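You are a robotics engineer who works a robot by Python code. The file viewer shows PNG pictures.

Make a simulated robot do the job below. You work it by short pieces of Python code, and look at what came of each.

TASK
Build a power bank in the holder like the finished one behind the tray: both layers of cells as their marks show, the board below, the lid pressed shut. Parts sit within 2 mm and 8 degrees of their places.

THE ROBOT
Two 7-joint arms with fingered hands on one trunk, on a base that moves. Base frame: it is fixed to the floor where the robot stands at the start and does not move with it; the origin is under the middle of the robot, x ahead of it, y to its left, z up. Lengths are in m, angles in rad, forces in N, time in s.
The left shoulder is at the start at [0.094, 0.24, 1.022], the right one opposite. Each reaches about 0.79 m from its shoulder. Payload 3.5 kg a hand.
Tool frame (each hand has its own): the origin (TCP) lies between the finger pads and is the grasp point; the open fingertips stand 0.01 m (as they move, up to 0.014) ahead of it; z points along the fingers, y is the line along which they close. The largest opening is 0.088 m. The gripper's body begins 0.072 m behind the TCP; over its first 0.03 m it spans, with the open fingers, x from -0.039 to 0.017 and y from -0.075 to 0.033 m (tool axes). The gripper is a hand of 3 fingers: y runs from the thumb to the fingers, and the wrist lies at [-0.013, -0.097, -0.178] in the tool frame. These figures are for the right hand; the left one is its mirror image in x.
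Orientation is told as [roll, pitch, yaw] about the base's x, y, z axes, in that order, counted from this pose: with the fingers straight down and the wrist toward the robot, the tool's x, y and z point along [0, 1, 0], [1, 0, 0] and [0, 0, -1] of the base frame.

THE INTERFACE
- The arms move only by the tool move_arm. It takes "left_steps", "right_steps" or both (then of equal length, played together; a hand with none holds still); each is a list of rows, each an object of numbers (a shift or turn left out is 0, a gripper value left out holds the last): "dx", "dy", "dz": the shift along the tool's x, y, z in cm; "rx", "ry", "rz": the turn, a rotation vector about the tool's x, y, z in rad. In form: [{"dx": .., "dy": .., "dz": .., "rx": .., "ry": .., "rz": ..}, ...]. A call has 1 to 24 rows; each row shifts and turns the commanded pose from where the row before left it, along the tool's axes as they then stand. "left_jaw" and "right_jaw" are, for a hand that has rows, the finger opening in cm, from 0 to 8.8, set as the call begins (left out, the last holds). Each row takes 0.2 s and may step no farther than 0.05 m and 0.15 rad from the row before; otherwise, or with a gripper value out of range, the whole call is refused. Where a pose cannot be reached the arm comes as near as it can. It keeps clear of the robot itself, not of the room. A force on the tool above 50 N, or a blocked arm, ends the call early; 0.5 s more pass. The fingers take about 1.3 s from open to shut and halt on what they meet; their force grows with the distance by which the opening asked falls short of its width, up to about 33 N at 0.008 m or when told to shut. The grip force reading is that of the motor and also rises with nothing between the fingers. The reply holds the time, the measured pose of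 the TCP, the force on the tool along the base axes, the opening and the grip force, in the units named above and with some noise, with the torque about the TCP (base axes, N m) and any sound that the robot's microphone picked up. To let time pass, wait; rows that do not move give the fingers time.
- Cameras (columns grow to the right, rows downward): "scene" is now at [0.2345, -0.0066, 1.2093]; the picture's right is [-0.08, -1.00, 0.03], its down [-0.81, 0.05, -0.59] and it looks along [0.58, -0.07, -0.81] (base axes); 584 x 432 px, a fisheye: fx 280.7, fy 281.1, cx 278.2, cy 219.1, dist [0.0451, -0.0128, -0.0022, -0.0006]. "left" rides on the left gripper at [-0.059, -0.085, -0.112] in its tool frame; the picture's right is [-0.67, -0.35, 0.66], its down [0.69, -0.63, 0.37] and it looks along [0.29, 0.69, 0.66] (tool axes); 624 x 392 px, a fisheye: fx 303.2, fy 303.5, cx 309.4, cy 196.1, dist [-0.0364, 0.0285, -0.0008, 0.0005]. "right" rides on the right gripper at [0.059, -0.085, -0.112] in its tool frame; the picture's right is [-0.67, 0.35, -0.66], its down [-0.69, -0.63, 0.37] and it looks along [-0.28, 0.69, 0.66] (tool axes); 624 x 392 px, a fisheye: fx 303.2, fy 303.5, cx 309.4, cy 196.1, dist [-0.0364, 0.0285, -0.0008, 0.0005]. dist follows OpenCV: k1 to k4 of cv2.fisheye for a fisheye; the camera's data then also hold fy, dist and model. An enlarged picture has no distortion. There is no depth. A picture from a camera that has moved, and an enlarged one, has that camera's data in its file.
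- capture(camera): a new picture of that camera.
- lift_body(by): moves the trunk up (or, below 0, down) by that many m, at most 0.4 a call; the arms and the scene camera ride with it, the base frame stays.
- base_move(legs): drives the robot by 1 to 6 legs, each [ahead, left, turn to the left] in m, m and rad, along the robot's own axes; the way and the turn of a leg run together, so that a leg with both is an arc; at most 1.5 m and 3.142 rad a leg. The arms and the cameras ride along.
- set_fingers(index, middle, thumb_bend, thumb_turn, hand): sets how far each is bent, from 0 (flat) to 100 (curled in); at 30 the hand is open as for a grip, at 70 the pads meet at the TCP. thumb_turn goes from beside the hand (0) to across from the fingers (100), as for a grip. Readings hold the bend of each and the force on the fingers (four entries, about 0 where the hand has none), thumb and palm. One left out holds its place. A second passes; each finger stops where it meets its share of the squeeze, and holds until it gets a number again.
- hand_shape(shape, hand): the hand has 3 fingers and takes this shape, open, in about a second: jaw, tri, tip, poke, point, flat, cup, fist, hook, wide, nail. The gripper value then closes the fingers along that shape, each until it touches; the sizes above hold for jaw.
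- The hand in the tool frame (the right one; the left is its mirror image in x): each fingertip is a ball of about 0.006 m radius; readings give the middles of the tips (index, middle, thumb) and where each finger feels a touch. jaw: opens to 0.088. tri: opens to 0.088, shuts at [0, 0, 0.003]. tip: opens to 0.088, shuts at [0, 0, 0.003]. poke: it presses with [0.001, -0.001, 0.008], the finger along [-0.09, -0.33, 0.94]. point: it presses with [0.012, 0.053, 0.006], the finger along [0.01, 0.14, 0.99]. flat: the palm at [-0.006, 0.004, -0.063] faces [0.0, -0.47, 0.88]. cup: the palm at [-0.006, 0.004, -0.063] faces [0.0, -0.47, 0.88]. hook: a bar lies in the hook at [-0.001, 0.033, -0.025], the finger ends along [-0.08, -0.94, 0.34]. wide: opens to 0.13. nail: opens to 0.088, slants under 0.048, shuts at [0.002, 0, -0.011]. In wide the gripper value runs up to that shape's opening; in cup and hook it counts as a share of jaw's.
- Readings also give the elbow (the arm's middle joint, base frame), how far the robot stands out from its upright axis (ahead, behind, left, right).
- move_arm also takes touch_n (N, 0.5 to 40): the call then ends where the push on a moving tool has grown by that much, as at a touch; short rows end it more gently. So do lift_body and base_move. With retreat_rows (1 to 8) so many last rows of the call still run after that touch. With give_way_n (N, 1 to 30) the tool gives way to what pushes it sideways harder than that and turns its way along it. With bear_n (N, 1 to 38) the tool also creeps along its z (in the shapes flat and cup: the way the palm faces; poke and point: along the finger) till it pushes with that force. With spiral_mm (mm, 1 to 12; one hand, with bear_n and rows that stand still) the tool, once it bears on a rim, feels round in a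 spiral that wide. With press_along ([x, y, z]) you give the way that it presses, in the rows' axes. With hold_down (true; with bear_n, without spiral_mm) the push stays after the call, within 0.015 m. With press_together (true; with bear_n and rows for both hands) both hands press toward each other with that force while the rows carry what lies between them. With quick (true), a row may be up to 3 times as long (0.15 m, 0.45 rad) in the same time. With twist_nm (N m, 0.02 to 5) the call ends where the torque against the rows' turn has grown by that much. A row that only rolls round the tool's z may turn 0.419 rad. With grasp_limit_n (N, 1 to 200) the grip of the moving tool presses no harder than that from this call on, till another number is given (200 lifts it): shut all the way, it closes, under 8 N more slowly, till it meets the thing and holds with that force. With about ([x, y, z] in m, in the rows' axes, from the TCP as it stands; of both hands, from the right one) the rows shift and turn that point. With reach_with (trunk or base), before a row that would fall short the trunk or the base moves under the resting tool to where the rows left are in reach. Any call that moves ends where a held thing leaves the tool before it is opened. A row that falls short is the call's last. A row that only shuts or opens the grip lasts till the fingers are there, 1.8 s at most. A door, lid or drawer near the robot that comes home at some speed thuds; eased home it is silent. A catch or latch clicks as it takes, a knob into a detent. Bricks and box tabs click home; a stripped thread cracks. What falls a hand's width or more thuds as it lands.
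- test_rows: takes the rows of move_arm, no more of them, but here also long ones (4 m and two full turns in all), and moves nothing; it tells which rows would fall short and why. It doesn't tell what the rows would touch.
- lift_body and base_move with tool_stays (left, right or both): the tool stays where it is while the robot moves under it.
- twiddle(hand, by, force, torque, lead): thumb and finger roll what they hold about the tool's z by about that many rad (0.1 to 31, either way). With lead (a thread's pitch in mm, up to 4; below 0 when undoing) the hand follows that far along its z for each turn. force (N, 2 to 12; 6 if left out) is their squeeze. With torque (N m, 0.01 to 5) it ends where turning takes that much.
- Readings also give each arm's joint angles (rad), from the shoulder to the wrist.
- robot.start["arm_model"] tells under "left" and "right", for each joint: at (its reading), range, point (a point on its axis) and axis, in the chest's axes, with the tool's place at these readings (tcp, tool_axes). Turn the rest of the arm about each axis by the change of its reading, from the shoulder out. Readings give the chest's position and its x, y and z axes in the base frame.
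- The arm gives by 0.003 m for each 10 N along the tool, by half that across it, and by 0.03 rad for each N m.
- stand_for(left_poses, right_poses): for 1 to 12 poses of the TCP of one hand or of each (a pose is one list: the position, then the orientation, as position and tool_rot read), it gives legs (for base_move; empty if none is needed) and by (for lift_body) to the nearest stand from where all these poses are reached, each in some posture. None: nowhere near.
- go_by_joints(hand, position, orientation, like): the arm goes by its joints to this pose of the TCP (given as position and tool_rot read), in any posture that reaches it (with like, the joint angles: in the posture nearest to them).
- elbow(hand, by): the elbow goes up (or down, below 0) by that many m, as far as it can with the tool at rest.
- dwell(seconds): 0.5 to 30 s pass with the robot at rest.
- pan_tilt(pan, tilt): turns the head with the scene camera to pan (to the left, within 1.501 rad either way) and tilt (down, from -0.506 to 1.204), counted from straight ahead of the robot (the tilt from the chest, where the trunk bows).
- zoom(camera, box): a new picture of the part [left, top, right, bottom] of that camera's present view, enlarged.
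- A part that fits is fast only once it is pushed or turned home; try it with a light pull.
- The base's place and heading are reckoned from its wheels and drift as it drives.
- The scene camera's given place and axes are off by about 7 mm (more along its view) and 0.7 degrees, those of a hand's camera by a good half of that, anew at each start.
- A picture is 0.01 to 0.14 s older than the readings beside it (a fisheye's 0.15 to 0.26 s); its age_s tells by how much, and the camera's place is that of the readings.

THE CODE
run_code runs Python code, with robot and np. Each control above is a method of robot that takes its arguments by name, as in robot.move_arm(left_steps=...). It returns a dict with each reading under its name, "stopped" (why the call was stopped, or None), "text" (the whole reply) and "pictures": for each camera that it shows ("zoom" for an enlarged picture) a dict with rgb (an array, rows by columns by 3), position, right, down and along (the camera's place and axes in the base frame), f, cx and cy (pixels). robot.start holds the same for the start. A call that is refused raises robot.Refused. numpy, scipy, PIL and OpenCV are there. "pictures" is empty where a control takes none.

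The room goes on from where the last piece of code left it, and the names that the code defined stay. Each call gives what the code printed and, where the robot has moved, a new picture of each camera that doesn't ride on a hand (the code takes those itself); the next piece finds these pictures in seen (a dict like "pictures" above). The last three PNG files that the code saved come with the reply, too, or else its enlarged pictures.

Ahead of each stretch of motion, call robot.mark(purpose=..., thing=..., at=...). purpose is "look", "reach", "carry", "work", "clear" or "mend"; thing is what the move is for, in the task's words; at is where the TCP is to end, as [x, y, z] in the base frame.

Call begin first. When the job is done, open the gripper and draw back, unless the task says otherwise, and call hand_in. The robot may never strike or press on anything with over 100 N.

Request:
begin()

```text
The code runs in /workdir/runs/start0.
time_s: 0.0
left_position: [0.3984, 0.3961, 1.0719]
left_tool_rot: [-0.003, 0.001, -0.001]
left_wrist_force: [0.2, -0.2, 0.4]
left_moment: [0.03, -0.01, 0.02]
left_gripper_width: 0.0876
left_grip_force: 0.0
left_shape: jaw
left_bend: [30.0, 30.0, 30.0, 97.0]
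left_finger forces: [0.0, 0.0, 0.0, 0.1, 0.1, 0.1]
left_fingertips: [[-0.0052, 0.0495, 0.0015], [0.009, 0.0496, 0.0031], [-0.0003, -0.0508, 0.0017]]
left_joint angles: [-0.138, 1.669, 1.234, 2.068, 2.407, -2.051, 1.265]
left_elbow: [0.1144, 0.5383, 1.073]
right_position: [0.4055, -0.001, 1.0853]
right_tool_rot: [-0.001, 0.002, 0.0]
right_wrist_force: [-0.9, 0.1, 0.2]
right_moment: [-0.02, 0.04, 0.01]
right_gripper_width: 0.0878
right_grip_force: 0.0
right_shape: jaw
right_bend: [30.0, 30.0, 30.0, 97.0]
right_finger forces: [0.1, 0.0, 0.0, 0.0, 0.0, 0.0]
right_fingertips: [[0.005, 0.0491, 0.0019], [-0.0089, 0.0506, 0.0034], [0.0003, -0.0509, 0.0009]]
right_joint angles: [2.56, 0.895, -1.321, 2.042, -2.065, 1.983, -2.08]
right_elbow: [0.3266, -0.3055, 1.2575]
trunk travel left (down, up): [-0.119, 0.336]
robot x, y, heading: [-0.0028, -0.0013, -0.0]
stands out: [0.469, 0.263, 0.606, 0.355]
chest position: [0.0619, 0.0021, 1.0315]
chest axes: [[0.9556, -0.0004, -0.2946], [0.0, 1.0, -0.0014], [0.2946, 0.0013, 0.9556]]
head pan, tilt: [-0.089, 0.648]
at 0 s; pictures: scene
```

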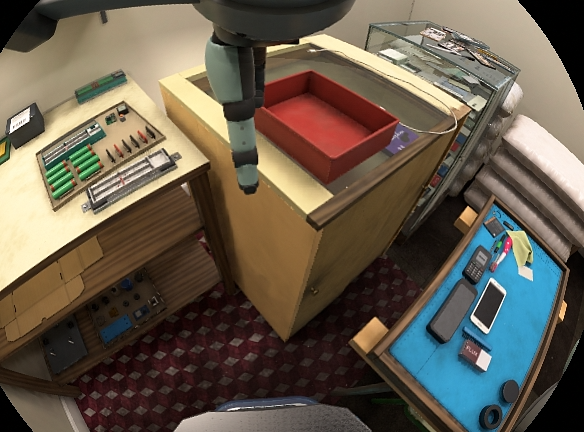

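```python
print(robot.start.keys())
for k,v in robot.start.items():
    if k not in('pictures','text'): print(k, v)
p=robot.start['pictures']['scene']
print({k:v for k,v in p.items() if k!='rgb'})
r=robot.zoom(camera='scene', box=[0,60,200,230])
print({k:v for k,v in r['pictures']['zoom'].items() if k!='rgb'}, r['pictures']['zoom']['rgb'].shape)
print(r['text'])
```

```text
dict_keys(['stopped', 'text', 'time_s', 'left_position', 'left_tool_rot', 'left_wrist_force', 'left_moment', 'left_gripper_width', 'left_grip_force', 'left_shape', 'left_bend', 'left_finger forces', 'left_fingertips', 'left_joint angles', 'left_elbow', 'right_position', 'right_tool_rot', 'right_wrist_force', 'right_moment', 'right_gripper_width', 'right_grip_force', 'right_shape', 'right_bend', 'right_finger forces', 'right_fingertips', 'right_joint angles', 'right_elbow', 'trunk travel left (down, up)', 'robot x, y, heading', 'stands out', 'chest position', 'chest axes', 'head pan, tilt', 'pictures', 'arm_model'])
stopped None
time_s 0.0
left_position [0.3984, 0.3961, 1.0719]
left_tool_rot [-0.003, 0.001, -0.001]
left_wrist_force [0.2, -0.2, 0.4]
left_moment [0.03, -0.01, 0.02]
left_gripper_width 0.0876
left_grip_force 0.0
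left_shape jaw
left_bend [30.0, 30.0, 30.0, 97.0]
left_finger forces [0.0, 0.0, 0.0, 0.1, 0.1, 0.1]
left_fingertips [[-0.0052, 0.0495, 0.0015], [0.009, 0.0496, 0.0031], [-0.0003, -0.0508, 0.0017]]
left_joint angles [-0.138, 1.669, 1.234, 2.068, 2.407, -2.051, 1.265]
left_elbow [0.1144, 0.5383, 1.073]
right_position [0.4055, -0.001, 1.0853]
right_tool_rot [-0.001, 0.002, 0.0]
right_wrist_force [-0.9, 0.1, 0.2]
right_moment [-0.02, 0.04, 0.01]
right_gripper_width 0.0878
right_grip_force 0.0
right_shape jaw
right_bend [30.0, 30.0, 30.0, 97.0]
right_finger forces [0.1, 0.0, 0.0, 0.0, 0.0, 0.0]
right_fingertips [[0.005, 0.0491, 0.0019], [-0.0089, 0.0506, 0.0034], [0.0003, -0.0509, 0.0009]]
right_joint angles [2.56, 0.895, -1.321, 2.042, -2.065, 1.983, -2.08]
right_elbow [0.3266, -0.3055, 1.2575]
trunk travel left (down, up) [-0.119, 0.336]
robot x, y, heading [-0.0028, -0.0013, -0.0]
stands out [0.469, 0.263, 0.606, 0.355]
chest position [0.0619, 0.0021, 1.0315]
chest axes [[0.9556, -0.0004, -0.2946], [0.0, 1.0, -0.0014], [0.2946, 0.0013, 0.9556]]
head pan, tilt [-0.089, 0.648]
arm_model {'left': {'at': [-0.13788, 1.66836, 1.23447, 2.06874, 2.40594, -2.05163, 1.26484], 'range': [[-1.15192, 2.96706], [-0.40143, 2.56563], [-2.56563, 2.56563], [0.03491, 2.51327], [-2.86234, 2.86234], [-2.86234, 2.86234], [-3.00197, 3.00197]], 'point': [[0.0363, 0.1716, 0.0007], [0.0335, 0.2389, 0.0009], [0.031, 0.3287, 0.01], [0.038, 0.5362, 0.0569], [0.081, 0.5107, 0.1388], [0.1607, 0.4052, 0.2813], [0.2053, 0.4053, 0.2492]], 'axis': [[0.0014, -0.9549, -0.2968], [0.9909, 0.0412, -0.128], [0.0284, -0.9945, -0.1005], [0.8921, 0.0705, -0.4464], [-0.4098, 0.5426, -0.7332], [-0.8884, -0.2603, -0.3782], [-0.8115, -0.0012, 0.5844]], 'slides': [False, False, False, False, False, False, False], 'tcp': [0.3059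, 0.3928, 0.1401], 'tool_axes': [[-0.0001, 1.0, 0.0019], [0.9551, -0.0004, 0.2964], [0.2964, 0.0018, -0.9551]]}, 'right': {'at': [2.56092, 0.89518, -1.32191, 2.04256, -2.06472, 1.98269, -2.08043], 'range': [[-1.15192, 2.96706], [-0.40143, 2.56563], [-2.56563, 2.56563], [0.03491, 2.51327], [-2.86234, 2.86234], [-2.86234, 2.86234], [-3.00197, 3.00197]], 'point': [[0.0364, -0.1744, 0.0002], [0.0473, -0.2311, 0.0351], [0.0881, -0.2611, 0.1099], [0.1859, -0.3039, 0.294], [0.1873, -0.2097, 0.3118], [0.1631, -0.0175, 0.2954], [0.2077, -0.0174, 0.2632]], 'axis': [[-0.0006, -0.9557, 0.2942], [0.8379, -0.1611, -0.5215], [0.4516, -0.332, 0.8281], [-0.8876, -0.0728, 0.4548], [-0.1245, 0.9886, -0.0846], [-0.0361, 0.4239, -0.905], [0.8115, 0.0015, -0.5843]], 'slides': [False, False, False, False, False, False, False], 'tcp': [0.3083, -0.0045, 0.1543], 'tool_axes': [[-0.0007, 1.0, 0.0017], [0.955, 0.0002, 0.2965], [0.2965, 0.0018, -0.9551]]}}
{'position': array([ 0.2345, -0.0066,  1.2093]), 'right': array([-0.0846, -0.996 ,  0.0275]), 'down': array([-0.8089,  0.0526, -0.5856]), 'along': array([ 0.5818, -0.0718, -0.8101]), 'f': 280.7, 'cx': 278.2, 'cy': 219.1, 'fy': 281.1, 'dist': array([ 0.0451, -0.0128, -0.0022, -0.0006]), 'model': 'fisheye', 'age_s': 0.224}
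{'position': array([ 0.2345, -0.0066,  1.2093]), 'right': array([-0.0846, -0.996 ,  0.0275]), 'down': array([-0.8089,  0.0526, -0.5856]), 'along': array([ 0.5818, -0.0718, -0.8101]), 'f': 401.9, 'cx': 698.5, 'cy': 480.0, 'age_s': 0.224} (584, 584, 3)
1.43 times; it has an f, cx and cy of its own
at 0 s; pictures: 002_zoom.png
```

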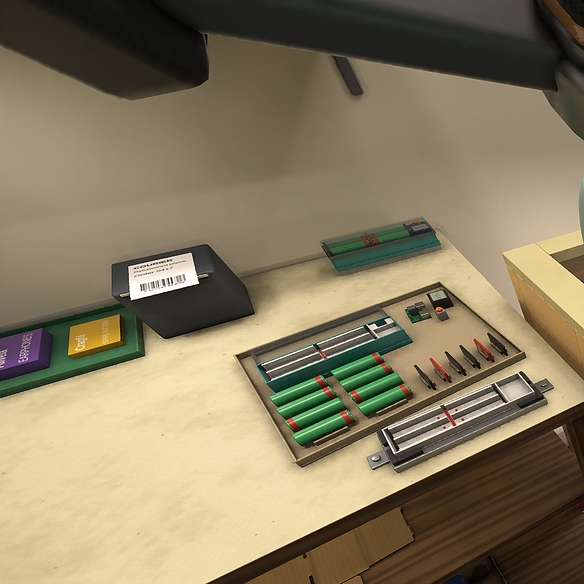

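```python
from PIL import Image
import cv2, os
def save(p,name): Image.fromarray(p['rgb']).save(name)
r=robot.zoom(camera='scene', box=[30,95,170,215]); save(r['pictures']['zoom'],'a.png')
print(r['text'])
r=robot.zoom(camera='scene', box=[70,62,135,112]); save(r['pictures']['zoom'],'b.png')
print(r['text'])
r=robot.capture(camera='left'); save(r['pictures']['left'],'c.png')
print(r['text'])
```

```text
2.37 times; it has an f, cx and cy of its own
4.78 times; it has an f, cx and cy of its own
taken
at 0 s; pictures: a.png, b.png, c.png
```

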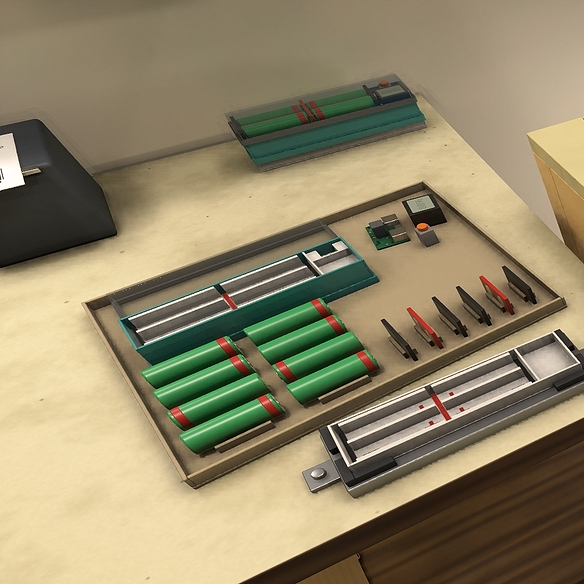

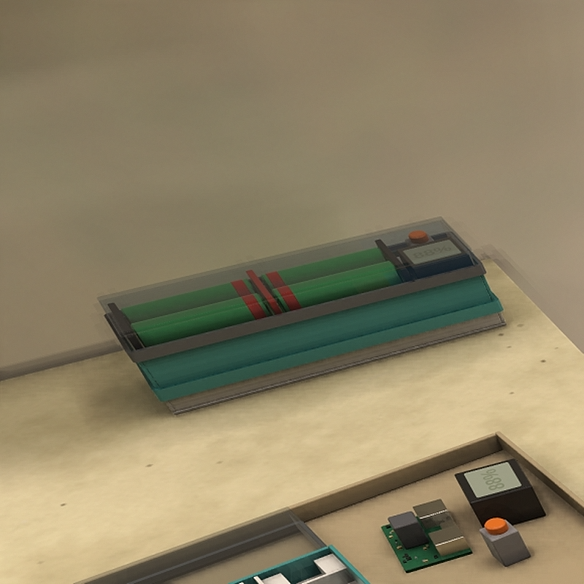

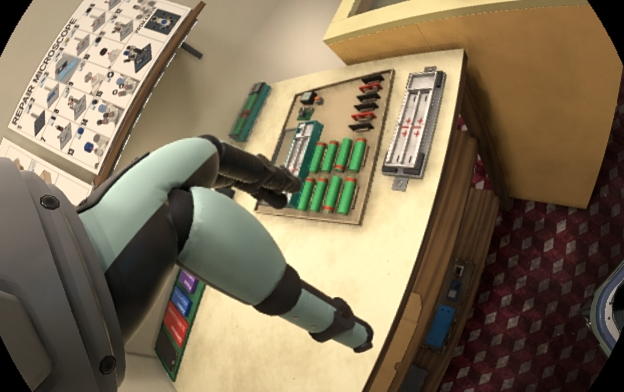

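```python
def Z(cam,box,name=None):
    r=robot.zoom(camera=cam, box=box); p=r['pictures']['zoom']
    if name: save(p,name)
    print(r['text'], p['rgb'].shape, p['f'],p['cx'],p['cy'])
    return p
zl1=Z('left',[375,55,465,200],'a.png')
zl2=Z('left',[280,60,400,160],'b.png')
zl3=Z('left',[215,70,290,150],'c.png')
```

```text
3.55 times; it has an f, cx and cy of its own (624, 624, 3) 1076.0 -142.7 608.4
4.68 times; it has an f, cx and cy of its own (624, 624, 3) 1418.0 148.7 753.4
6.68 times; it has an f, cx and cy of its own (624, 624, 3) 2024.2 727.4 934.0
at 0 s; pictures: a.png, b.png, c.png
```

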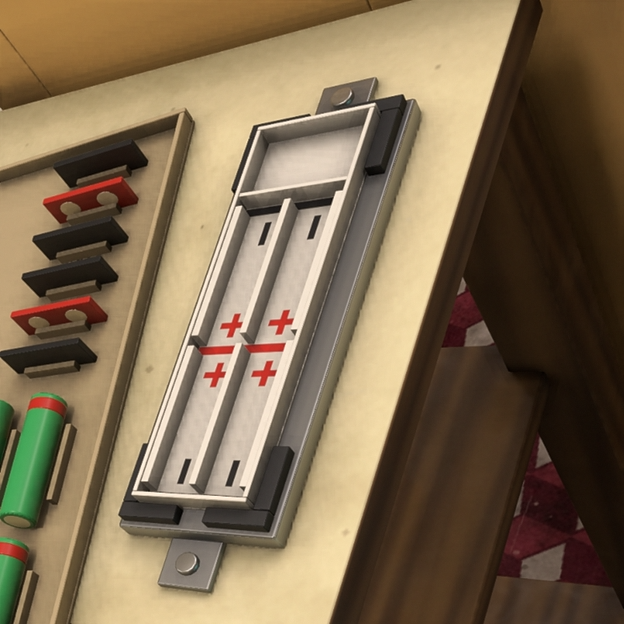

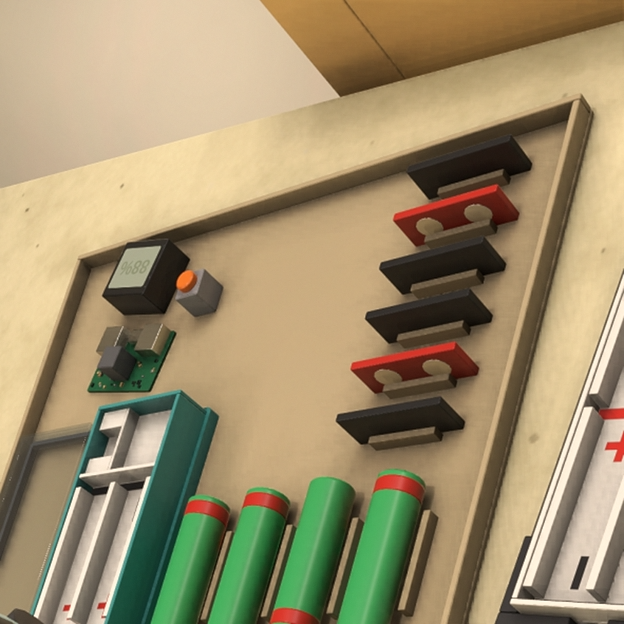

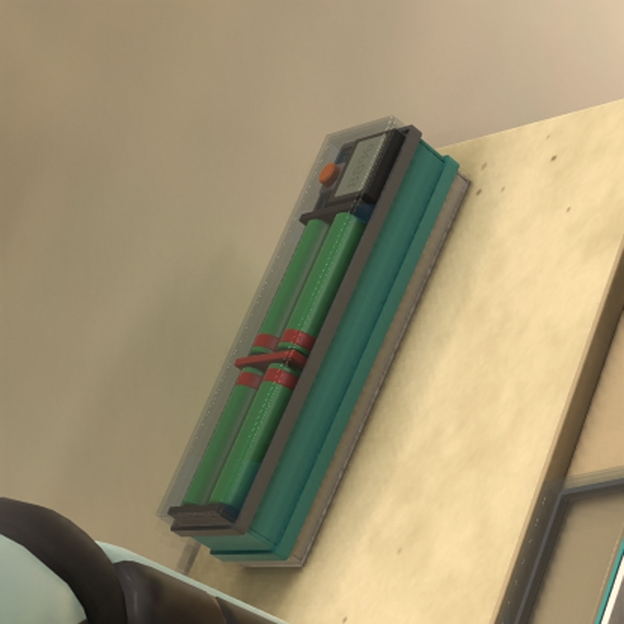

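```python
import pickle
from scipy.spatial.transform import Rotation as Rot
def ray(p,u,v):
    if p.get('model')=='fisheye':
        K=np.array([[p['f'],0,p['cx']],[0,p['fy'],p['cy']],[0,0,1.]])
        x,y=cv2.fisheye.undistortPoints(np.array([[[u,v]]],float),K,np.array(p['dist'],float))[0,0]
    else:
        x=(u-p['cx'])/p['f']; y=(v-p['cy'])/p['f']
    d=x*np.array(p['right'])+y*np.array(p['down'])+np.array(p['along'])
    return np.array(p['position'],float), d/np.linalg.norm(d)
def proj(p,X):
    X=np.atleast_2d(np.array(X,float))-np.array(p['position'])
    R=np.array([p['right'],p['down'],p['along']],float)
    c=np.linalg.solve(R.T,X.T).T
    if p.get('model')=='fisheye':
        r=np.hypot(c[:,0],c[:,1])+1e-12; th=np.arctan2(r,c[:,2]); k=p['dist']
        td=th*(1+k[0]*th**2+k[1]*th**4+k[2]*th**6+k[3]*th**8)
        return np.stack([p['f']*td*c[:,0]/r+p['cx'],p['fy']*td*c[:,1]/r+p['cy']],1)
    return np.stack([p['f']*c[:,0]/c[:,2]+p['cx'],p['f']*c[:,1]/c[:,2]+p['cy']],1)
def onz(p,u,v,z):
    o,d=ray(p,u,v); return o+d*(z-o[2])/d[2]
def tri(*obs):
    A=np.zeros((3,3));b=np.zeros(3);rs=[ray(*o) for o in obs]
    for o,d in rs:
        M=np.eye(3)-np.outer(d,d);A+=M;b+=M@o
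    X=np.linalg.solve(A,b)
    return X,[round(float(np.linalg.norm(np.cross(X-o,d))),4) for o,d in rs]
np.set_printoptions(precision=4,suppress=True,linewidth=160)
zs1=Z('scene',[30,95,170,215])
zs2=Z('scene',[75,135,195,225],'a.png')
zs0=Z('scene',[0,100,260,360],'b.png')
pl0=robot.capture(camera='left')['pictures']['left']
print(tri((zs1,318,473),(zl1,186,563)))
print(tri((zs1,421,182),(zl2,80,260)))
print(tri((zs1,424,227),(zl2,186,281)))
```

```text
2.37 times; it has an f, cx and cy of its own (584, 584, 3) 665.8 852.3 509.7
3.55 times; it has an f, cx and cy of its own (584, 584, 3) 995.6 886.5 462.7
1.30 times; it has an f, cx and cy of its own (584, 584, 3) 366.0 607.5 262.5
(array([0.5874, 0.3611, 0.8037]), [0.0006, 0.0006])
(array([0.9951, 0.3957, 0.8132]), [0.0005, 0.0005])
(array([0.898 , 0.3634, 0.8177]), [0.0005, 0.0005])
at 0 s; pictures: a.png, b.png
```

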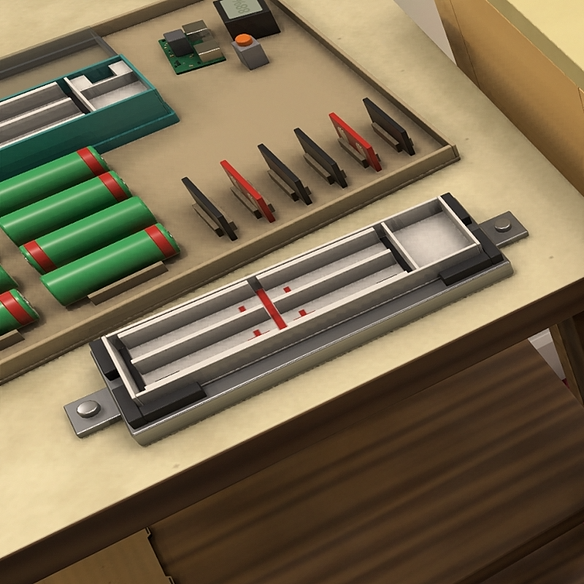

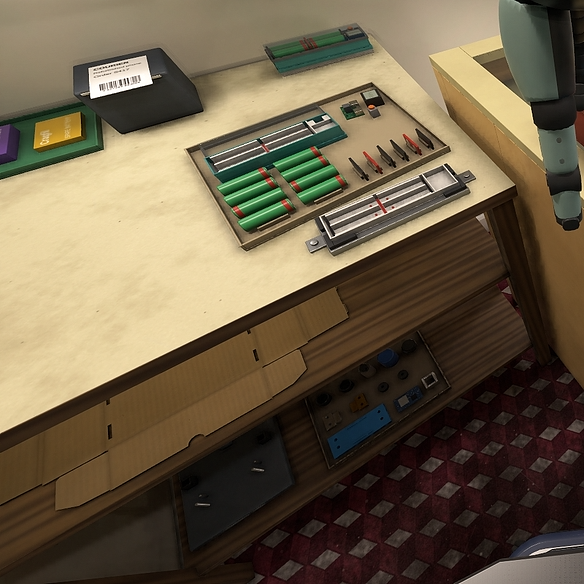

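```python
print(tri((zs2,88,408),(zl1,186,563)))
print(tri((zs2,503,225),(zl1,342,97)))
print(tri((zs2,456,147),(zl2,581,97)))
print(tri((zs2,456,147),(zl1,185,109)))
print(tri((zs2,245,40),(zl2,186,281)))
z=0.795
for n,(u,v) in dict(tr_fl=(245,250),tr_bl=(185,150),tr_br=(372,83),tr_fr=(450,150),tab_fr=(516,188),tab_f2=(0,432),tab_f3=(260,306),tab_br=(372,30),tab_b=(200,75),cab=(430,57)).items():
    print(n,onz(zs0,u,v,z))
ps=robot.start['pictures']['scene']
for n,(u,v) in dict(cab_floor=(286,342),cab2=(395,240),tabl_leg=(229,292),blue=(410,390)).items():
    print(n,onz(ps,u,v,0))
print('cab corner', [onz(ps,321,227,z) for z in (0.85,0.9,0.95)])
print('cab corner', [onz(ps,160,80,z) for z in (0.85,0.9,0.95)])
print('blue', [onz(ps,370,355,z) for z in (0.5,0.6,0.7,0.8)])
print('blue', [onz(ps,493,195,z) for z in (0.5,0.6,0.7,0.8)])
```

```text
(array([0.5875, 0.3611, 0.8034]), [0.0006, 0.0006])
(array([0.7173, 0.1721, 0.803 ]), [0.0006, 0.0006])
(array([0.7885, 0.2099, 0.8072]), [0.0007, 0.0007])
(array([0.7883, 0.2097, 0.8078]), [0.001, 0.001])
(array([0.8967, 0.3633, 0.8185]), [0.0005, 0.0005])
tr_fl [0.5859 0.4561 0.795 ]
tr_bl [0.8155 0.6581 0.795 ]
tr_br [1.0261 0.4098 0.795 ]
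tr_fr [0.794  0.2132 0.795 ]
tab_fr [0.6903 0.0923 0.795 ]
tab_f2 [0.3623 0.5837 0.795 ]
tab_f3 [0.4934 0.3959 0.795 ]
tab_br [1.2799 0.4803 0.795 ]
tab_b [1.07   0.7674 0.795 ]
cab [1.1366 0.3131 0.795 ]
cab_floor [ 0.4634 -0.0925  0.    ]
cab2 [ 0.924  -0.7302  0.    ]
tabl_leg [0.709  0.1452 0.    ]
blue [ 0.1696 -0.6     0.    ]
cab corner [array([ 0.473 , -0.1041,  0.85  ]), array([ 0.4398, -0.0906,  0.9   ]), array([ 0.4066, -0.077 ,  0.95  ])]
cab corner [array([1.0242, 0.2699, 0.85  ]), array([0.9143, 0.2315, 0.9   ]), array([0.8044, 0.193 , 0.95  ])]
blue [array([ 0.3083, -0.2648,  0.5   ]), array([ 0.2979, -0.2284,  0.6   ]), array([ 0.2875, -0.192 ,  0.7   ]), array([ 0.2771, -0.1556,  0.8   ])]
blue [array([ 0.8107, -0.9944,  0.5   ]), array([ 0.7294, -0.8551,  0.6   ]), array([ 0.6482, -0.7159,  0.7   ]), array([ 0.567 , -0.5766,  0.8   ])]
at 0 s; pictures: none, as the robot has not moved
```

```python
pr0=robot.capture(camera='right')['pictures']['right']; save(pr0,'a.png')
for z in (0.1,0.2,0.3,0.4):
    print(z,onz(ps,265,398,z),onz(ps,215,405,z),onz(ps,318,400,z),onz(pl0,585,315,z),onz(pl0,622,272,z),onz(pl0,605,360,z))
H=np.array([0.6524,0.2666]); th=0.6
def W(u,v,z): return [float(H[0]+u*np.cos(th)-v*np.sin(th)),float(H[1]+u*np.sin(th)+v*np.cos(th)),z]
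def UV(X): d=np.array(X[:2])-H; return np.array([d[0]*np.cos(th)+d[1]*np.sin(th),-d[0]*np.sin(th)+d[1]*np.cos(th)])
for n,(u,v,z) in dict(disp=(421,203,.82),board=(388,232,.81),frameL=(130,326,.83),frameR=(350,255,.83),lidL=(115,292,.815),lidR=(325,226,.815),c1=(190,358,.818),c4=(230,420,.818),c5=(290,318,.818),p1=(398,330,.82),p6=(518,277,.82)).items():
    print(n,UV(onz(zs1,u,v,z)))
poses=[W(0,0.08,0.82)+[0,0,0.6],W(0,-0.08,0.82)+[0,0,0.6],W(0.35,-0.05,0.81)+[0,0,0.7],W(0.34,0.13,0.81)+[0,0,0.7],W(0.1,0.16,0.81)+[0,0,0.7],W(0.12,-0.1,0.81)+[0,0,0.7]]
print(robot.stand_for(right_poses=poses))
print(robot.stand_for(left_poses=poses))
```

```text
0.1 [0.2347 0.011  0.1   ] [0.2145 0.1957 0.1   ] [ 0.2073 -0.1814  0.1   ] [0.1994 0.1903 0.1   ] [0.2084 0.0077 0.1   ] [0.0386 0.2226 0.1   ]
0.2 [0.2347 0.0094 0.2   ] [0.2163 0.1775 0.2   ] [ 0.2098 -0.1657  0.2   ] [0.2099 0.2039 0.2   ] [0.2181 0.0382 0.2   ] [0.064  0.2333 0.2   ]
0.3 [0.2347 0.0078 0.3   ] [0.2181 0.1592 0.3   ] [ 0.2122 -0.1499  0.3   ] [0.2205 0.2176 0.3   ] [0.2278 0.0687 0.3   ] [0.0894 0.244  0.3   ]
0.4 [0.2346 0.0063 0.4   ] [0.2199 0.141  0.4   ] [ 0.2147 -0.1341  0.4   ] [0.231  0.2312 0.4   ] [0.2375 0.0992 0.4   ] [0.1148 0.2546 0.4   ]
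disp [ 0.2981 -0.0708]
board [ 0.2834 -0.028 ]
frameL [0.2286 0.1862]
frameR [0.2263 0.0136]
lidL [0.3199 0.1964]
lidR [0.3216 0.0188]
c1 [0.1755 0.1597]
c4 [0.078  0.1493]
c5 [0.1821 0.0824]
p1 [0.1062 0.0137]
p6 [ 0.117  -0.0988]
{'stopped': None, 'text': 'legs: [[0.15, 0.225, 0.0], [0.0, 0.0, 0.524]]\nby: -0.1', 'legs': [[0.15, 0.225, 0.0], [0.0, 0.0, 0.524]], 'by': -0.1, 'pictures': {}}
{'stopped': None, 'text': 'legs: [[0.3, 0.15, 0.0], [0.0, 0.0, -0.524]]\nby: 0.2', 'legs': [[0.3, 0.15, 0.0], [0.0, 0.0, -0.524]], 'by': 0.2, 'pictures': {}}
at 0 s; pictures: scene, a.png
```

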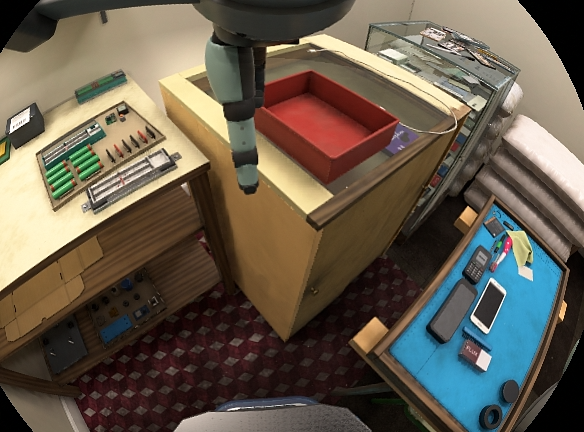

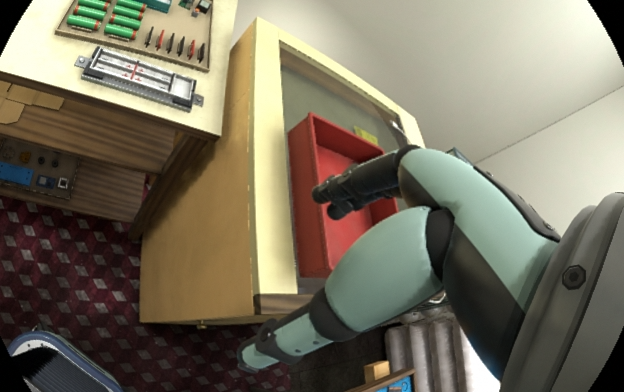

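```python
from scipy.optimize import least_squares
AM=robot.start['arm_model']
R0=np.array([[0,1,0],[1,0,0],[0,0,-1.]]).T
def Rrpy(r): return Rot.from_euler('xyz',r).as_matrix()@R0
def rpyR(R): return Rot.from_matrix(R@R0.T).as_euler('xyz')
def rod(a,t):
    K=np.array([[0,-a[2],a[1]],[a[2],0,-a[0]],[-a[1],a[0],0]]); return np.eye(3)+np.sin(t)*K+(1-np.cos(t))*K@K
AMn={h:dict(at=np.array(m['at']),pt=np.array(m['point']),ax=np.array(m['axis'])/np.linalg.norm(m['axis'],axis=1)[:,None],tcp=np.array(m['tcp']),R=np.array(m['tool_axes']).T,rng=np.array(m['range'])) for h,m in AM.items()}
def fk(h,q,full=False):
    m=AMn[h];R=np.eye(3);t=np.zeros(3);P=[];A=[]
    for i in range(7):
        P.append(R@m['pt'][i]+t);A.append(R@m['ax'][i])
        Ri=rod(m['ax'][i],q[i]-m['at'][i]);ti=m['pt'][i]-Ri@m['pt'][i]
        t=R@ti+t;R=R@Ri
    p=R@m['tcp']+t;Rt=R@m['R']
    return (p,Rt,np.array(P),np.array(A)) if full else (p,Rt)
def ik(h,p,R,q0,it=60):
    m=AMn[h];q=np.array(q0,float)
    for k in range(it):
        pp,RR,P,A=fk(h,q,True)
        e=np.r_[p-pp,0.3*Rot.from_matrix(R@RR.T).as_rotvec()]
        if np.linalg.norm(e)<3e-4: return q,np.linalg.norm(e)
        J=np.r_[np.cross(A,pp-P).T,0.3*A.T]
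        dq=J.T@np.linalg.solve(J@J.T+1e-4*np.eye(6),e)
        fz=((q+dq<m['rng'][:,0]+.03)|(q+dq>m['rng'][:,1]-.03))
        if fz.any():
            J2=J.copy();J2[:,fz]=0;dq=J2.T@np.linalg.solve(J2@J2.T+1e-4*np.eye(6),e)
        s=np.abs(dq).max()
        if s>0.4:dq*=0.4/s
        q=np.clip(q+dq,m['rng'][:,0]+.03,m['rng'][:,1]-.03)
    return q,np.linalg.norm(e)
Cp=np.array(robot.start['chest position']);CR=np.array(robot.start['chest axes']).T
def sweep(h,ru,rv,u,v,z,dz=0,head=0,CR=CR,Cp=Cp):
    d=np.array([u-ru,v-rv]);c,s=np.cos(-head),np.sin(-head);X=np.array([c*d[0]-s*d[1],s*d[0]+c*d[1],z])
    pc=CR.T@(X-Cp-[0,0,dz]);out=[]
    q0,e=ik(h,pc,CR.T@Rrpy([0,0,-head]),AMn[h]['at'],200)
    if e>1e-3: return 'no',round(e,3)
    for sg in(-1,1):
        q=q0;last=0
        for y in range(10,271,10):
            q,e=ik(h,pc,CR.T@Rrpy([0,0,np.radians(sg*y)-head]),q)
            if e>1e-3:break
            last=sg*y
        out.append(last)
    return out
for h in('right','left'):
  for ru,rv,dz in[(-0.38,0.17,0),(-0.38,0.17,0.1),(-0.38,0.17,0.2),(-0.34,0.17,0.1),(-0.34,0.25,0.1)]:
    print(h,ru,rv,dz,[sweep(h,ru,rv,u,v,0.82,dz) for u,v in[(0,0.05),(0,-0.06),(0.08,0.15),(0.18,0.08),(0.11,-0.1),(0.3,-0.07),(0.32,0.11)]])
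```

```text
right -0.38 0.17 0 [('no', np.float64(0.139)), ('no', np.float64(0.159)), [-270, 70], [-270, 50], [-270, 30], [-110, 20], [-60, 30]]
right -0.38 0.17 0.1 [('no', np.float64(0.14)), ('no', np.float64(0.133)), [-270, 10], [-270, 200], ('no', np.float64(0.01)), [-100, 20], [-50, 30]]
right -0.38 0.17 0.2 [('no', np.float64(0.084)), ('no', np.float64(0.189)), [-270, 0], [-130, 0], ('no', np.float64(0.087)), [-80, 20], [-30, 30]]
right -0.34 0.17 0.1 [('no', np.float64(0.135)), ('no', np.float64(0.162)), [-270, 10], [-270, 190], ('no', np.float64(0.038)), [-120, 30], [-80, 40]]
right -0.34 0.25 0.1 [('no', np.float64(0.162)), ('no', np.float64(0.143)), ('no', np.float64(0.054)), ('no', np.float64(0.13)), [0, 30], [-130, 20], [-90, 30]]
left -0.38 0.17 0 [('no', np.float64(0.454)), ('no', np.float64(0.332)), ('no', np.float64(0.339)), [-140, 70], ('no', np.float64(0.389)), ('no', np.float64(0.587)), ('no', np.float64(0.498))]
left -0.38 0.17 0.1 [('no', np.float64(0.457)), ('no', np.float64(0.579)), ('no', np.float64(0.235)), ('no', np.float64(0.48)), ('no', np.float64(0.64)), ('no', np.float64(0.119)), ('no', np.float64(0.539))]
left -0.38 0.17 0.2 [('no', np.float64(0.41)), ('no', np.float64(0.504)), ('no', np.float64(0.317)), ('no', np.float64(0.487)), ('no', np.float64(0.645)), ('no', np.float64(0.723)), ('no', np.float64(0.59))]
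left -0.34 0.17 0.1 [('no', np.float64(0.491)), ('no', np.float64(0.575)), ('no', np.float64(0.36)), ('no', np.float64(0.437)), ('no', np.float64(0.607)), ('no', np.float64(0.662)), ('no', np.float64(0.465))]
left -0.34 0.25 0.1 [('no', np.float64(0.544)), ('no', np.float64(0.634)), ('no', np.float64(0.37)), ('no', np.float64(0.574)), ('no', np.float64(0.326)), ('no', np.float64(0.404)), ('no', np.float64(0.587))]
at 0 s; pictures: none, as the robot has not moved
```

```python
def ik2(h,p,R,q0,it=40,w=0.02):
    m=AMn[h];q=np.array(q0,float);lo,hi=m['rng'][:,0]+.02,m['rng'][:,1]-.02
    for k in range(it):
        pp,RR,P,A=fk(h,q,True)
        e=np.r_[p-pp,0.3*Rot.from_matrix(R@RR.T).as_rotvec()]
        J=np.r_[np.cross(A,pp-P).T,0.3*A.T]
        g=-(np.exp(-(hi-q)/0.15)-np.exp(-(q-lo)/0.15))
        if np.linalg.norm(e)<3e-4 and k>3: break
        Jp=J.T@np.linalg.inv(J@J.T+1e-5*np.eye(6))
        dq=Jp@e+(np.eye(7)-Jp@J)@g*(0.1 if k<6 else 0)
        fz=((q+dq<lo)|(q+dq>hi))
        if fz.any():
            J2=J.copy();J2[:,fz]=0;dq=J2.T@np.linalg.solve(J2@J2.T+1e-5*np.eye(6),e)
        s=np.abs(dq).max()
        if s>0.2:dq*=0.2/s
        q=np.clip(q+dq,lo,hi)
    return q,np.linalg.norm(e)
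def follow(h,q,p1,R1,n=12):
    p0,Ra=fk(h,q);rv=Rot.from_matrix(R1@Ra.T).as_rotvec()
    for t in np.linspace(0,1,n+1)[1:]:
        q,e=ik2(h,p0+(p1-p0)*t,Rot.from_rotvec(rv*t).as_matrix()@Ra,q)
    return q,e
def sweep(h,ru,rv,u,v,z,dz=0,head=0,CR=CR,Cp=Cp,verbose=False):
    d=np.array([u-ru,v-rv]);c,s=np.cos(-head),np.sin(-head);X=np.array([c*d[0]-s*d[1],s*d[0]+c*d[1],z])
    pc=CR.T@(X-Cp-[0,0,dz]);out=[]
    q0,e=follow(h,AMn[h]['at'],pc,CR.T@Rrpy([0,0,-head]))
    if e>1e-3: return 'no%.3f'%e
    for sg in(-1,1):
        q=q0;last=0
        for y in range(10,221,10):
            q,e=ik2(h,pc,CR.T@Rrpy([0,0,np.radians(sg*y)-head]),q)
            if e>1e-3:break
            last=sg*y
            if verbose and y%30==0: print(last,q,CR@fk(h,q,True)[2][3]+Cp+[0,0,dz])
        out.append(last)
    return out
for h in('right','left'):
  for ru,rv,dz in[(-0.38,0.17,-0.1),(-0.38,0.17,0),(-0.38,0.17,0.1),(-0.38,0.17,0.2),(-0.34,0.25,0.1)]:
    print(h,ru,rv,dz,[sweep(h,ru,rv,u,v,0.82,dz) for u,v in[(0,0.05),(0,-0.06),(0.08,0.15),(0.18,0.08),(0.11,-0.1),(0.3,-0.07),(0.32,0.11)]])
sweep('right',-0.38,0.17,0,0,0.82,0,verbose=True)
```

```text
right -0.38 0.17 -0.1 ['no0.035', 'no0.050', [-220, 60], [-220, 40], [-220, 20], [-110, 10], [-60, 20]]
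right -0.38 0.17 0 ['no0.048', 'no0.059', [-220, 220], [-220, 50], [-220, 30], [-110, 20], [-60, 30]]
right -0.38 0.17 0.1 ['no0.028', 'no0.058', [-220, 10], [-220, 200], 'no0.019', [-100, 20], [-50, 30]]
right -0.38 0.17 0.2 ['no0.046', 'no0.098', [-220, 0], [-130, 0], 'no0.064', [-80, 20], [-30, 30]]
right -0.34 0.25 0.1 ['no0.078', 'no0.041', 'no0.013', 'no0.028', [0, 30], [-130, 20], [-90, 30]]
left -0.38 0.17 -0.1 ['no0.297', 'no0.363', 'no0.209', 'no0.352', 'no0.522', 'no0.590', 'no0.370']
left -0.38 0.17 0 ['no0.346', 'no0.439', 'no0.236', 'no0.292', 'no0.529', 'no0.549', 'no0.341']
left -0.38 0.17 0.1 ['no0.288', 'no0.494', 'no0.179', 'no0.255', 'no0.412', 'no0.437', 'no0.286']
left -0.38 0.17 0.2 ['no0.298', 'no0.403', 'no0.228', 'no0.303', 'no0.455', 'no0.469', 'no0.331']
left -0.34 0.25 0.1 ['no0.420', 'no0.516', 'no0.257', 'no0.321', 'no0.649', 'no0.541', 'no0.329']
at 0 s; pictures: none, as the robot has not moved
```

```python
for h in ('right','left'):
    m=AMn[h]
    def inter(i,j):
        A=np.zeros((3,3));b=np.zeros(3)
        for k in (i,j):
            M=np.eye(3)-np.outer(m['ax'][k],m['ax'][k]);A+=M;b+=M@m['pt'][k]
        X=np.linalg.solve(A,b);return X,np.linalg.norm(np.cross(X-m['pt'][i],m['ax'][i]))
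    print(h,[inter(i,i+1) for i in range(6)])
h='right';m=AMn[h]
for q4 in (0.05,0.3,0.6,1,1.5,2,2.3,2.5):
    q=m['at'].copy();q[3]=q4;p,R,P,A=fk(h,q,True);print(q4,np.linalg.norm(P[5]-P[1]),np.linalg.norm(p+R@[-0.013,-0.097,-0.178]-P[1]))
rng=np.random.default_rng(0)
def sols(h,pc,Rc,n=30):
    m=AMn[h];out=[]
    for k in range(n):
        q0=rng.uniform(m['rng'][:,0]+.3,m['rng'][:,1]-.3)
        q,e=ik2(h,pc,Rc,q0,60)
        if e<1e-3: out.append((min((q-m['rng'][:,0]).min(),(m['rng'][:,1]-q).min()),q))
    return sorted(out,key=lambda t:-t[0])
def loc(ru,rv,u,v,z,yaw,dz=0,head=0):
    d=np.array([u-ru,v-rv]);c,s=np.cos(-head),np.sin(-head);X=np.array([c*d[0]-s*d[1],s*d[0]+c*d[1],z])
    return CR.T@(X-Cp-[0,0,dz]),CR.T@Rrpy([0,0,np.radians(yaw)-head])
for yaw in (-90,0,90,180):
    S=sols('right',*loc(-0.42,0.12,0,0.02,0.83,yaw,0.05),40)
    print(yaw,len(S))
    for mg,q in S[:6]: print('  ',round(mg,2),q.round(2),(CR@fk('right',q,True)[2][3]+Cp).round(2))
```

```text
right [(array([ 0.0418, -0.2335,  0.0271]), np.float64(0.009970652447565134)), (array([ 0.0473, -0.2311,  0.0351]), np.float64(4.016374677252007e-06)), (array([ 0.1846, -0.3175,  0.2892]), np.float64(0.014463503292645733)), (array([ 0.1923, -0.302 ,  0.3068]), np.float64(0.014404637537623204)), (array([ 0.1631, -0.0175,  0.2954]), np.float64(2.867485997946654e-06)), (array([ 0.1631, -0.0175,  0.2953]), np.float64(9.603292357064557e-06))]
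left [(array([0.0349, 0.236 , 0.0103]), np.float64(0.009984562865705763)), (array([0.0336, 0.2389, 0.0009]), np.float64(1.6660438619500932e-05)), (array([0.0315, 0.5373, 0.044 ]), np.float64(0.014443581883774478)), (array([0.0407, 0.5483, 0.0643]), np.float64(0.01442921071543782)), (array([0.1607, 0.4052, 0.2813]), np.float64(2.4881076299529298e-05)), (array([0.1607, 0.4052, 0.2813]), np.float64(1.3983828507373562e-05))]
0.05 0.5882883143894425 0.5879666183329472
0.3 0.5890707248410821 0.5887496870821184
0.6 0.5778930771708808 0.5775797934976769
1 0.5429016554805286 0.5426102526511348
1.5 0.4690021728275122 0.468755601307152
2 0.3659938712036161 0.3658097055567515
2.3 0.29283888456038265 0.2926999779309118
2.5 0.24034611577523216 0.24024086524245414
-90 3
   0.55 [ 1.95  0.62 -1.72  1.96 -2.27  2.23 -0.65] [ 0.42 -0.26  1.08]
   0.46 [ 1.88  0.63 -1.64  1.96 -2.4   2.36 -0.73] [ 0.42 -0.27  1.06]
   0.21 [ 2.49  0.35 -2.3   1.95  2.47 -1.37 -2.79] [ 0.37 -0.16  1.2 ]
0 5
   0.08 [ 0.45 -0.09 -0.37  2.43  0.71 -2.62  1.33] [ 0.17 -0.19  0.73]
   0.08 [ 0.47 -0.06 -0.38  2.43  1.69  2.65  2.32] [ 0.17 -0.2   0.73]
   0.05 [ 0.36 -0.35 -0.3   2.42  1.71  2.36  2.24] [ 0.13 -0.12  0.74]
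   0.03 [ 0.9   0.66 -0.79  2.45  2.4   2.64 -2.97] [ 0.31 -0.37  0.83]
   0.03 [ 0.35 -0.37 -0.3   2.42  0.3  -2.33  0.82] [ 0.13 -0.12  0.75]
90 9
   0.37 [ 0.7   0.45 -0.2   2.15  2.01 -2.29  0.26] [ 0.26 -0.34  0.78]
   0.37 [ 0.7   0.48 -0.22  2.15  1.99 -2.23  0.24] [ 0.26 -0.35  0.78]
   0.36 [ 0.86  0.88 -0.54  2.16 -2.21  1.62  2.22] [ 0.29 -0.43  0.87]
   0.35 [ 0.94  0.98 -0.66  2.16 -2.1   1.46  2.3 ] [ 0.3  -0.44  0.9 ]
   0.34 [ 2.13  1.15 -2.16  2.17  2.22 -0.33 -0.65] [ 0.35 -0.4   1.14]
   0.33 [ 1.82  1.25 -1.77  2.18 -1.48  0.59  2.5 ] [ 0.34 -0.44  1.09]
180 7
   0.72 [ 1.97  0.8  -1.85  1.71 -1.26  1.62  0.53] [ 0.41 -0.32  1.09]
   0.66 [ 2.01  0.79 -1.91  1.71 -1.21  1.58  0.51] [ 0.41 -0.31  1.1 ]
   0.44 [ 1.36  0.71 -1.    1.71 -2.19  2.42  0.41] [ 0.39 -0.34  0.93]
   0.42 [ 2.18  0.71 -2.15  1.71 -0.95  1.43  0.41] [ 0.4  -0.28  1.14]
   0.35 [ 1.32  0.68 -0.94  1.7  -2.29  2.51  0.35] [ 0.38 -0.34  0.92]
   0.3 [ 2.26  0.65 -2.27  1.7  -0.82  1.38  0.33] [ 0.4  -0.26  1.16]
at 0 s; pictures: none, as the robot has not moved
```

```python
za=Z('scene',[220,290,440,432],'a.png')
zb=Z('right',[100,280,450,392],'b.png')
print(tri((ps,320,228),(pr0,256,312)), tri((ps,286,342),(pr0,140,322)), tri((ps,160,80),(pr0,260,18)))
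print(tri((ps,370,335),(pr0,376,372)),tri((ps,467,215),(pr0,376,372)))
```

```text
1.96 times; it has an f, cx and cy of its own (584, 584, 3) 550.2 140.3 -70.9
1.26 times; it has an f, cx and cy of its own (624, 624, 3) 381.1 392.9 73.6
(array([ 0.4468, -0.0912,  0.8838]), [0.0024, 0.0024]) (array([ 0.4252, -0.0779,  0.201 ]), [0.0004, 0.0004]) (array([0.8788, 0.22  , 0.915 ]), [0.0013, 0.0013])
(array([ 0.2935, -0.0121,  1.1524]), [0.0515, 0.0515]) (array([ 0.5285, -0.4777,  0.7719]), [0.0038, 0.0038])
at 0 s; pictures: a.png, b.png
```

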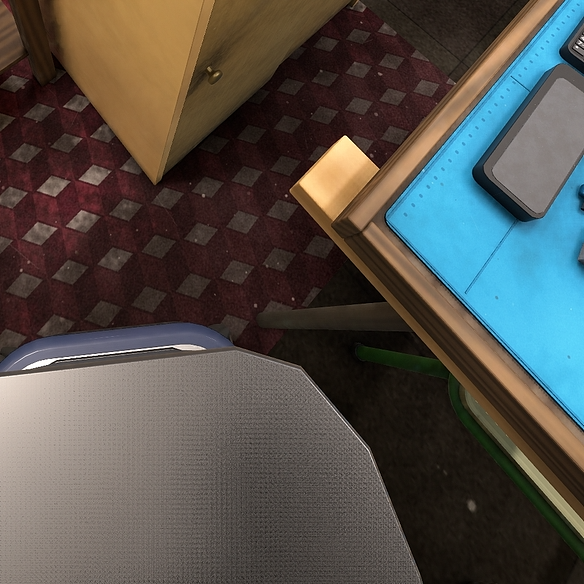

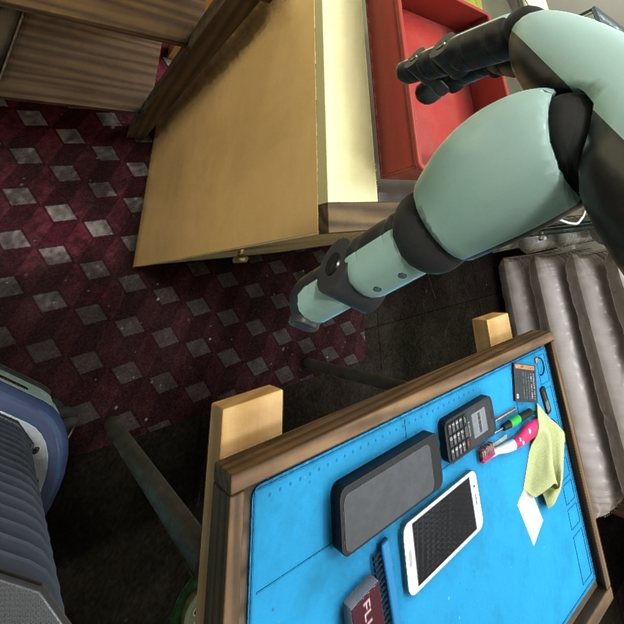

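```python
for n,a,b in [('cabfoot',(156,183),(134,266)),('leg',(260,319),(110,422)),('wood',(290,190),(212,402)),('bluecorner',(333,224),(216,466)),('knob',(213,73),(241,257))]:
    X,e=tri((za,*a),(zb,*b));print(n,X,e,UV(X), onz(za,*a,0), onz(zb,*b,0))
print('base',[ (onz(za,120,323,z),onz(za,225,338,z),onz(zb,68,440,z),onz(zb,55,395,z),onz(zb,0,367,z)) for z in(0.15,0.3)])
print(UV([0.4468,-0.0912]),UV([0.8788,0.22]),UV([0,0]))
```

```text
cabfoot [ 0.4249 -0.0768  0.2119] [0.0, 0.0] [-0.3816 -0.155 ] [ 0.4654 -0.0917  0.    ] [ 0.4473 -0.1061  0.    ]
leg [ 0.2279 -0.2046  0.2551] [0.0017, 0.0017] [-0.6164 -0.1492] [ 0.2247 -0.2558  0.    ] [ 0.2041 -0.2777  0.    ]
wood [ 0.3146 -0.1521  0.7134] [0.0005, 0.0005] [-0.5152 -0.1548] [ 0.4306 -0.3624  0.    ] [ 0.3044 -0.4622  0.    ]
bluecorner [ 0.282  -0.1645  0.7593] [0.0007, 0.0007] [-0.5491 -0.1467] [ 0.3632 -0.4325  0.    ] [ 0.2135 -0.5503 -0.    ]
knob [ 0.4484 -0.1195  0.6374] [0.0002, 0.0002] [-0.3864 -0.2034] [ 0.687  -0.2456  0.    ] [ 0.5928 -0.3226  0.    ]
base [(array([ 0.2395, -0.0044,  0.15  ]), array([ 0.2069, -0.1654,  0.15  ]), array([ 0.1789, -0.1911,  0.15  ]), array([ 0.2194, -0.1242,  0.15  ]), array([ 0.2211, -0.0212,  0.15  ])), (array([ 0.2388, -0.0047,  0.3   ]), array([ 0.2108, -0.1429,  0.3   ]), array([ 0.1992, -0.1552,  0.3   ]), array([ 0.2339, -0.0979,  0.3   ]), array([ 0.2354, -0.0097,  0.3   ]))]
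[-0.3717 -0.1792] [ 0.1605 -0.1663] [-0.689   0.1483]
at 0 s; pictures: none, as the robot has not moved
```

```python
za=Z('scene',[0,300,150,432],'a.png')
zb=Z('left',[100,250,500,392],'b.png')
for uv in [(65,400),(80,430),(30,380),(0,350),(0,290)]:
    print(uv,[UV(onz(ps,*uv,z)) for z in (0,0.4,0.8)])
for uv in [(160,350),(180,390),(365,390),(420,390)]:
    print(uv,[UV(onz(pl0,*uv,z)) for z in (0,0.4,0.8)])
```

```text
1.14 times; it has an f, cx and cy of its own (584, 584, 3) 319.2 684.4 -100.7
1.07 times; it has an f, cx and cy of its own (624, 624, 3) 323.2 333.3 127.0
(65, 400) [array([-0.0284,  0.8277]), array([-0.1841,  0.5574]), array([-0.3398,  0.2871])]
(80, 430) [array([-0.185 ,  0.8207]), array([-0.2889,  0.5527]), array([-0.3928,  0.2847])]
(30, 380) [array([0.1554, 1.0016]), array([-0.0611,  0.6737]), array([-0.2776,  0.3459])]
(0, 350) [array([0.4111, 1.1738]), array([0.11 , 0.789]), array([-0.1911,  0.4042])]
(0, 290) [array([0.7846, 1.0856]), array([0.3599, 0.73  ]), array([-0.0647,  0.3744])]
(160, 350) [array([2.2919, 1.7683]), array([1.4359, 1.2549]), array([0.5799, 0.7416])]
(180, 390) [array([1.7036, 1.805 ]), array([1.0465, 1.2792]), array([0.3895, 0.7535])]
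(365, 390) [array([0.2902, 0.763 ]), array([0.1111, 0.5896]), array([-0.0679,  0.4162])]
(420, 390) [array([0.0652, 0.6453]), array([-0.0378,  0.5117]), array([-0.1407,  0.3782])]
at 0 s; pictures: a.png, b.png
```

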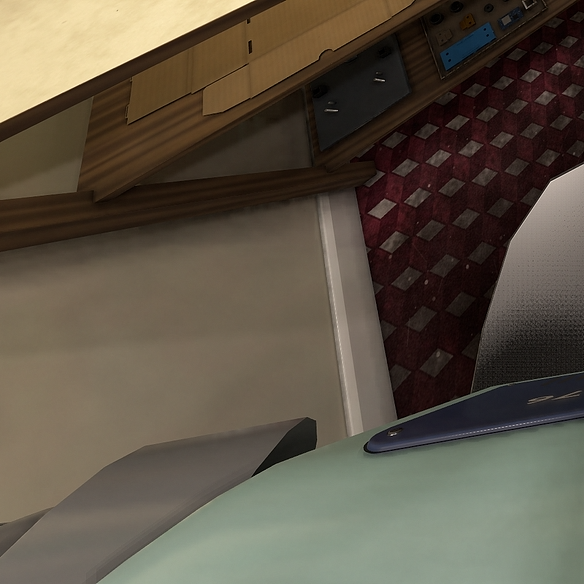

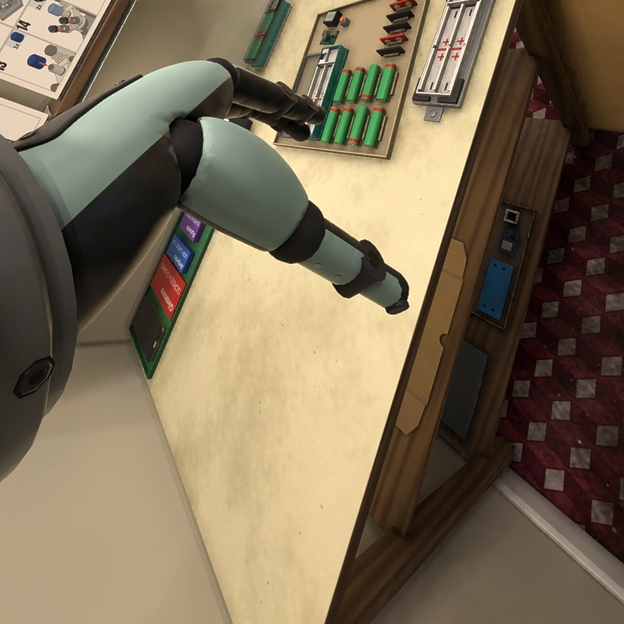

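```python
for uv in [(150,385),(200,520),(232,620)]: print(UV(onz(zb,*uv,0.798)))
for uv in [(510,470),(620,562)]: print('floor',UV(onz(zb,*uv,0)))
for uv in [(357,195),(397,415)]: print('floor',UV(onz(za,*uv,0)))
X,e=tri((za,376,172),(zb,513,447));print(X,e,UV(X))
```

```text
[0.4261 0.7667]
[0.151  0.7619]
[0.0419 0.7671]
floor [-0.0479  0.7777]
floor [-0.2646  0.7748]
floor [-0.0638  0.7722]
floor [-0.5139  0.7692]
[ 0.2081  0.8446 -0.0064] [0.0015, 0.0015] [-0.0404  0.7279]
at 0 s; pictures: none, as the robot has not moved
```

```python
robot.mark(purpose='reach',thing='holder and tray on the table',at=[0.55,0.335,1.085])
r=robot.base_move(legs=[[0.11,0,0.6],[0.135,0,0]])
print(r['text'])
x,y,hd=r['robot x, y, heading'];print(UV([x,y]),hd)
pr1=robot.capture(camera='right')['pictures']['right']; save(pr1,'a.png')
pl1=robot.capture(camera='left')['pictures']['left']; save(pl1,'b.png')
```

```text
time_s: 3.6
left_position: [0.3137, 0.6585, 1.0717]
left_tool_rot: [-0.003, 0.001, 0.605]
left_wrist_force: [-0.7, -0.7, 0.6]
left_moment: [0.01, -0.02, -0.02]
left_gripper_width: 0.0876
left_grip_force: 0.1
left_shape: jaw
left_bend: [30.0, 30.0, 30.0, 97.0]
left_finger forces: [0.0, 0.0, 0.1, 0.1, 0.1, 0.1]
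left_fingertips: [[-0.0052, 0.0495, 0.0015], [0.009, 0.0496, 0.0031], [-0.0003, -0.0508, 0.0017]]
left_joint angles: [-0.138, 1.667, 1.236, 2.068, 2.409, -2.054, 1.267]
left_elbow: [0.0015, 0.6139, 1.0739]
right_position: [0.5457, 0.3352, 1.0857]
right_tool_rot: [-0.002, 0.003, 0.607]
right_wrist_force: [0.7, 1.1, 0.3]
right_moment: [-0.02, -0.02, 0.0]
right_gripper_width: 0.0879
right_grip_force: 0.0
right_shape: jaw
right_bend: [30.0, 30.0, 30.0, 97.0]
right_finger forces: [0.1, 0.0, 0.0, 0.0, 0.0, 0.1]
right_fingertips: [[0.005, 0.0491, 0.0019], [-0.0089, 0.0506, 0.0034], [0.0003, -0.0509, 0.0009]]
right_joint angles: [2.562, 0.894, -1.323, 2.042, -2.065, 1.984, -2.08]
right_elbow: [0.6528, 0.0431, 1.258]
trunk travel left (down, up): [-0.119, 0.336]
robot x, y, heading: [0.2115, 0.1085, 0.6]
stands out: [0.469, 0.249, 0.606, 0.355]
chest position: [0.2614, 0.1425, 1.0316]
chest axes: [[0.7861, 0.5435, -0.2944], [-0.5691, 0.8223, -0.0014], [0.2413, 0.1687, 0.9557]]
head pan, tilt: [-0.089, 0.648]
[-0.4532  0.1185] 0.6
at 4 s; pictures: scene, a.png, b.png
```

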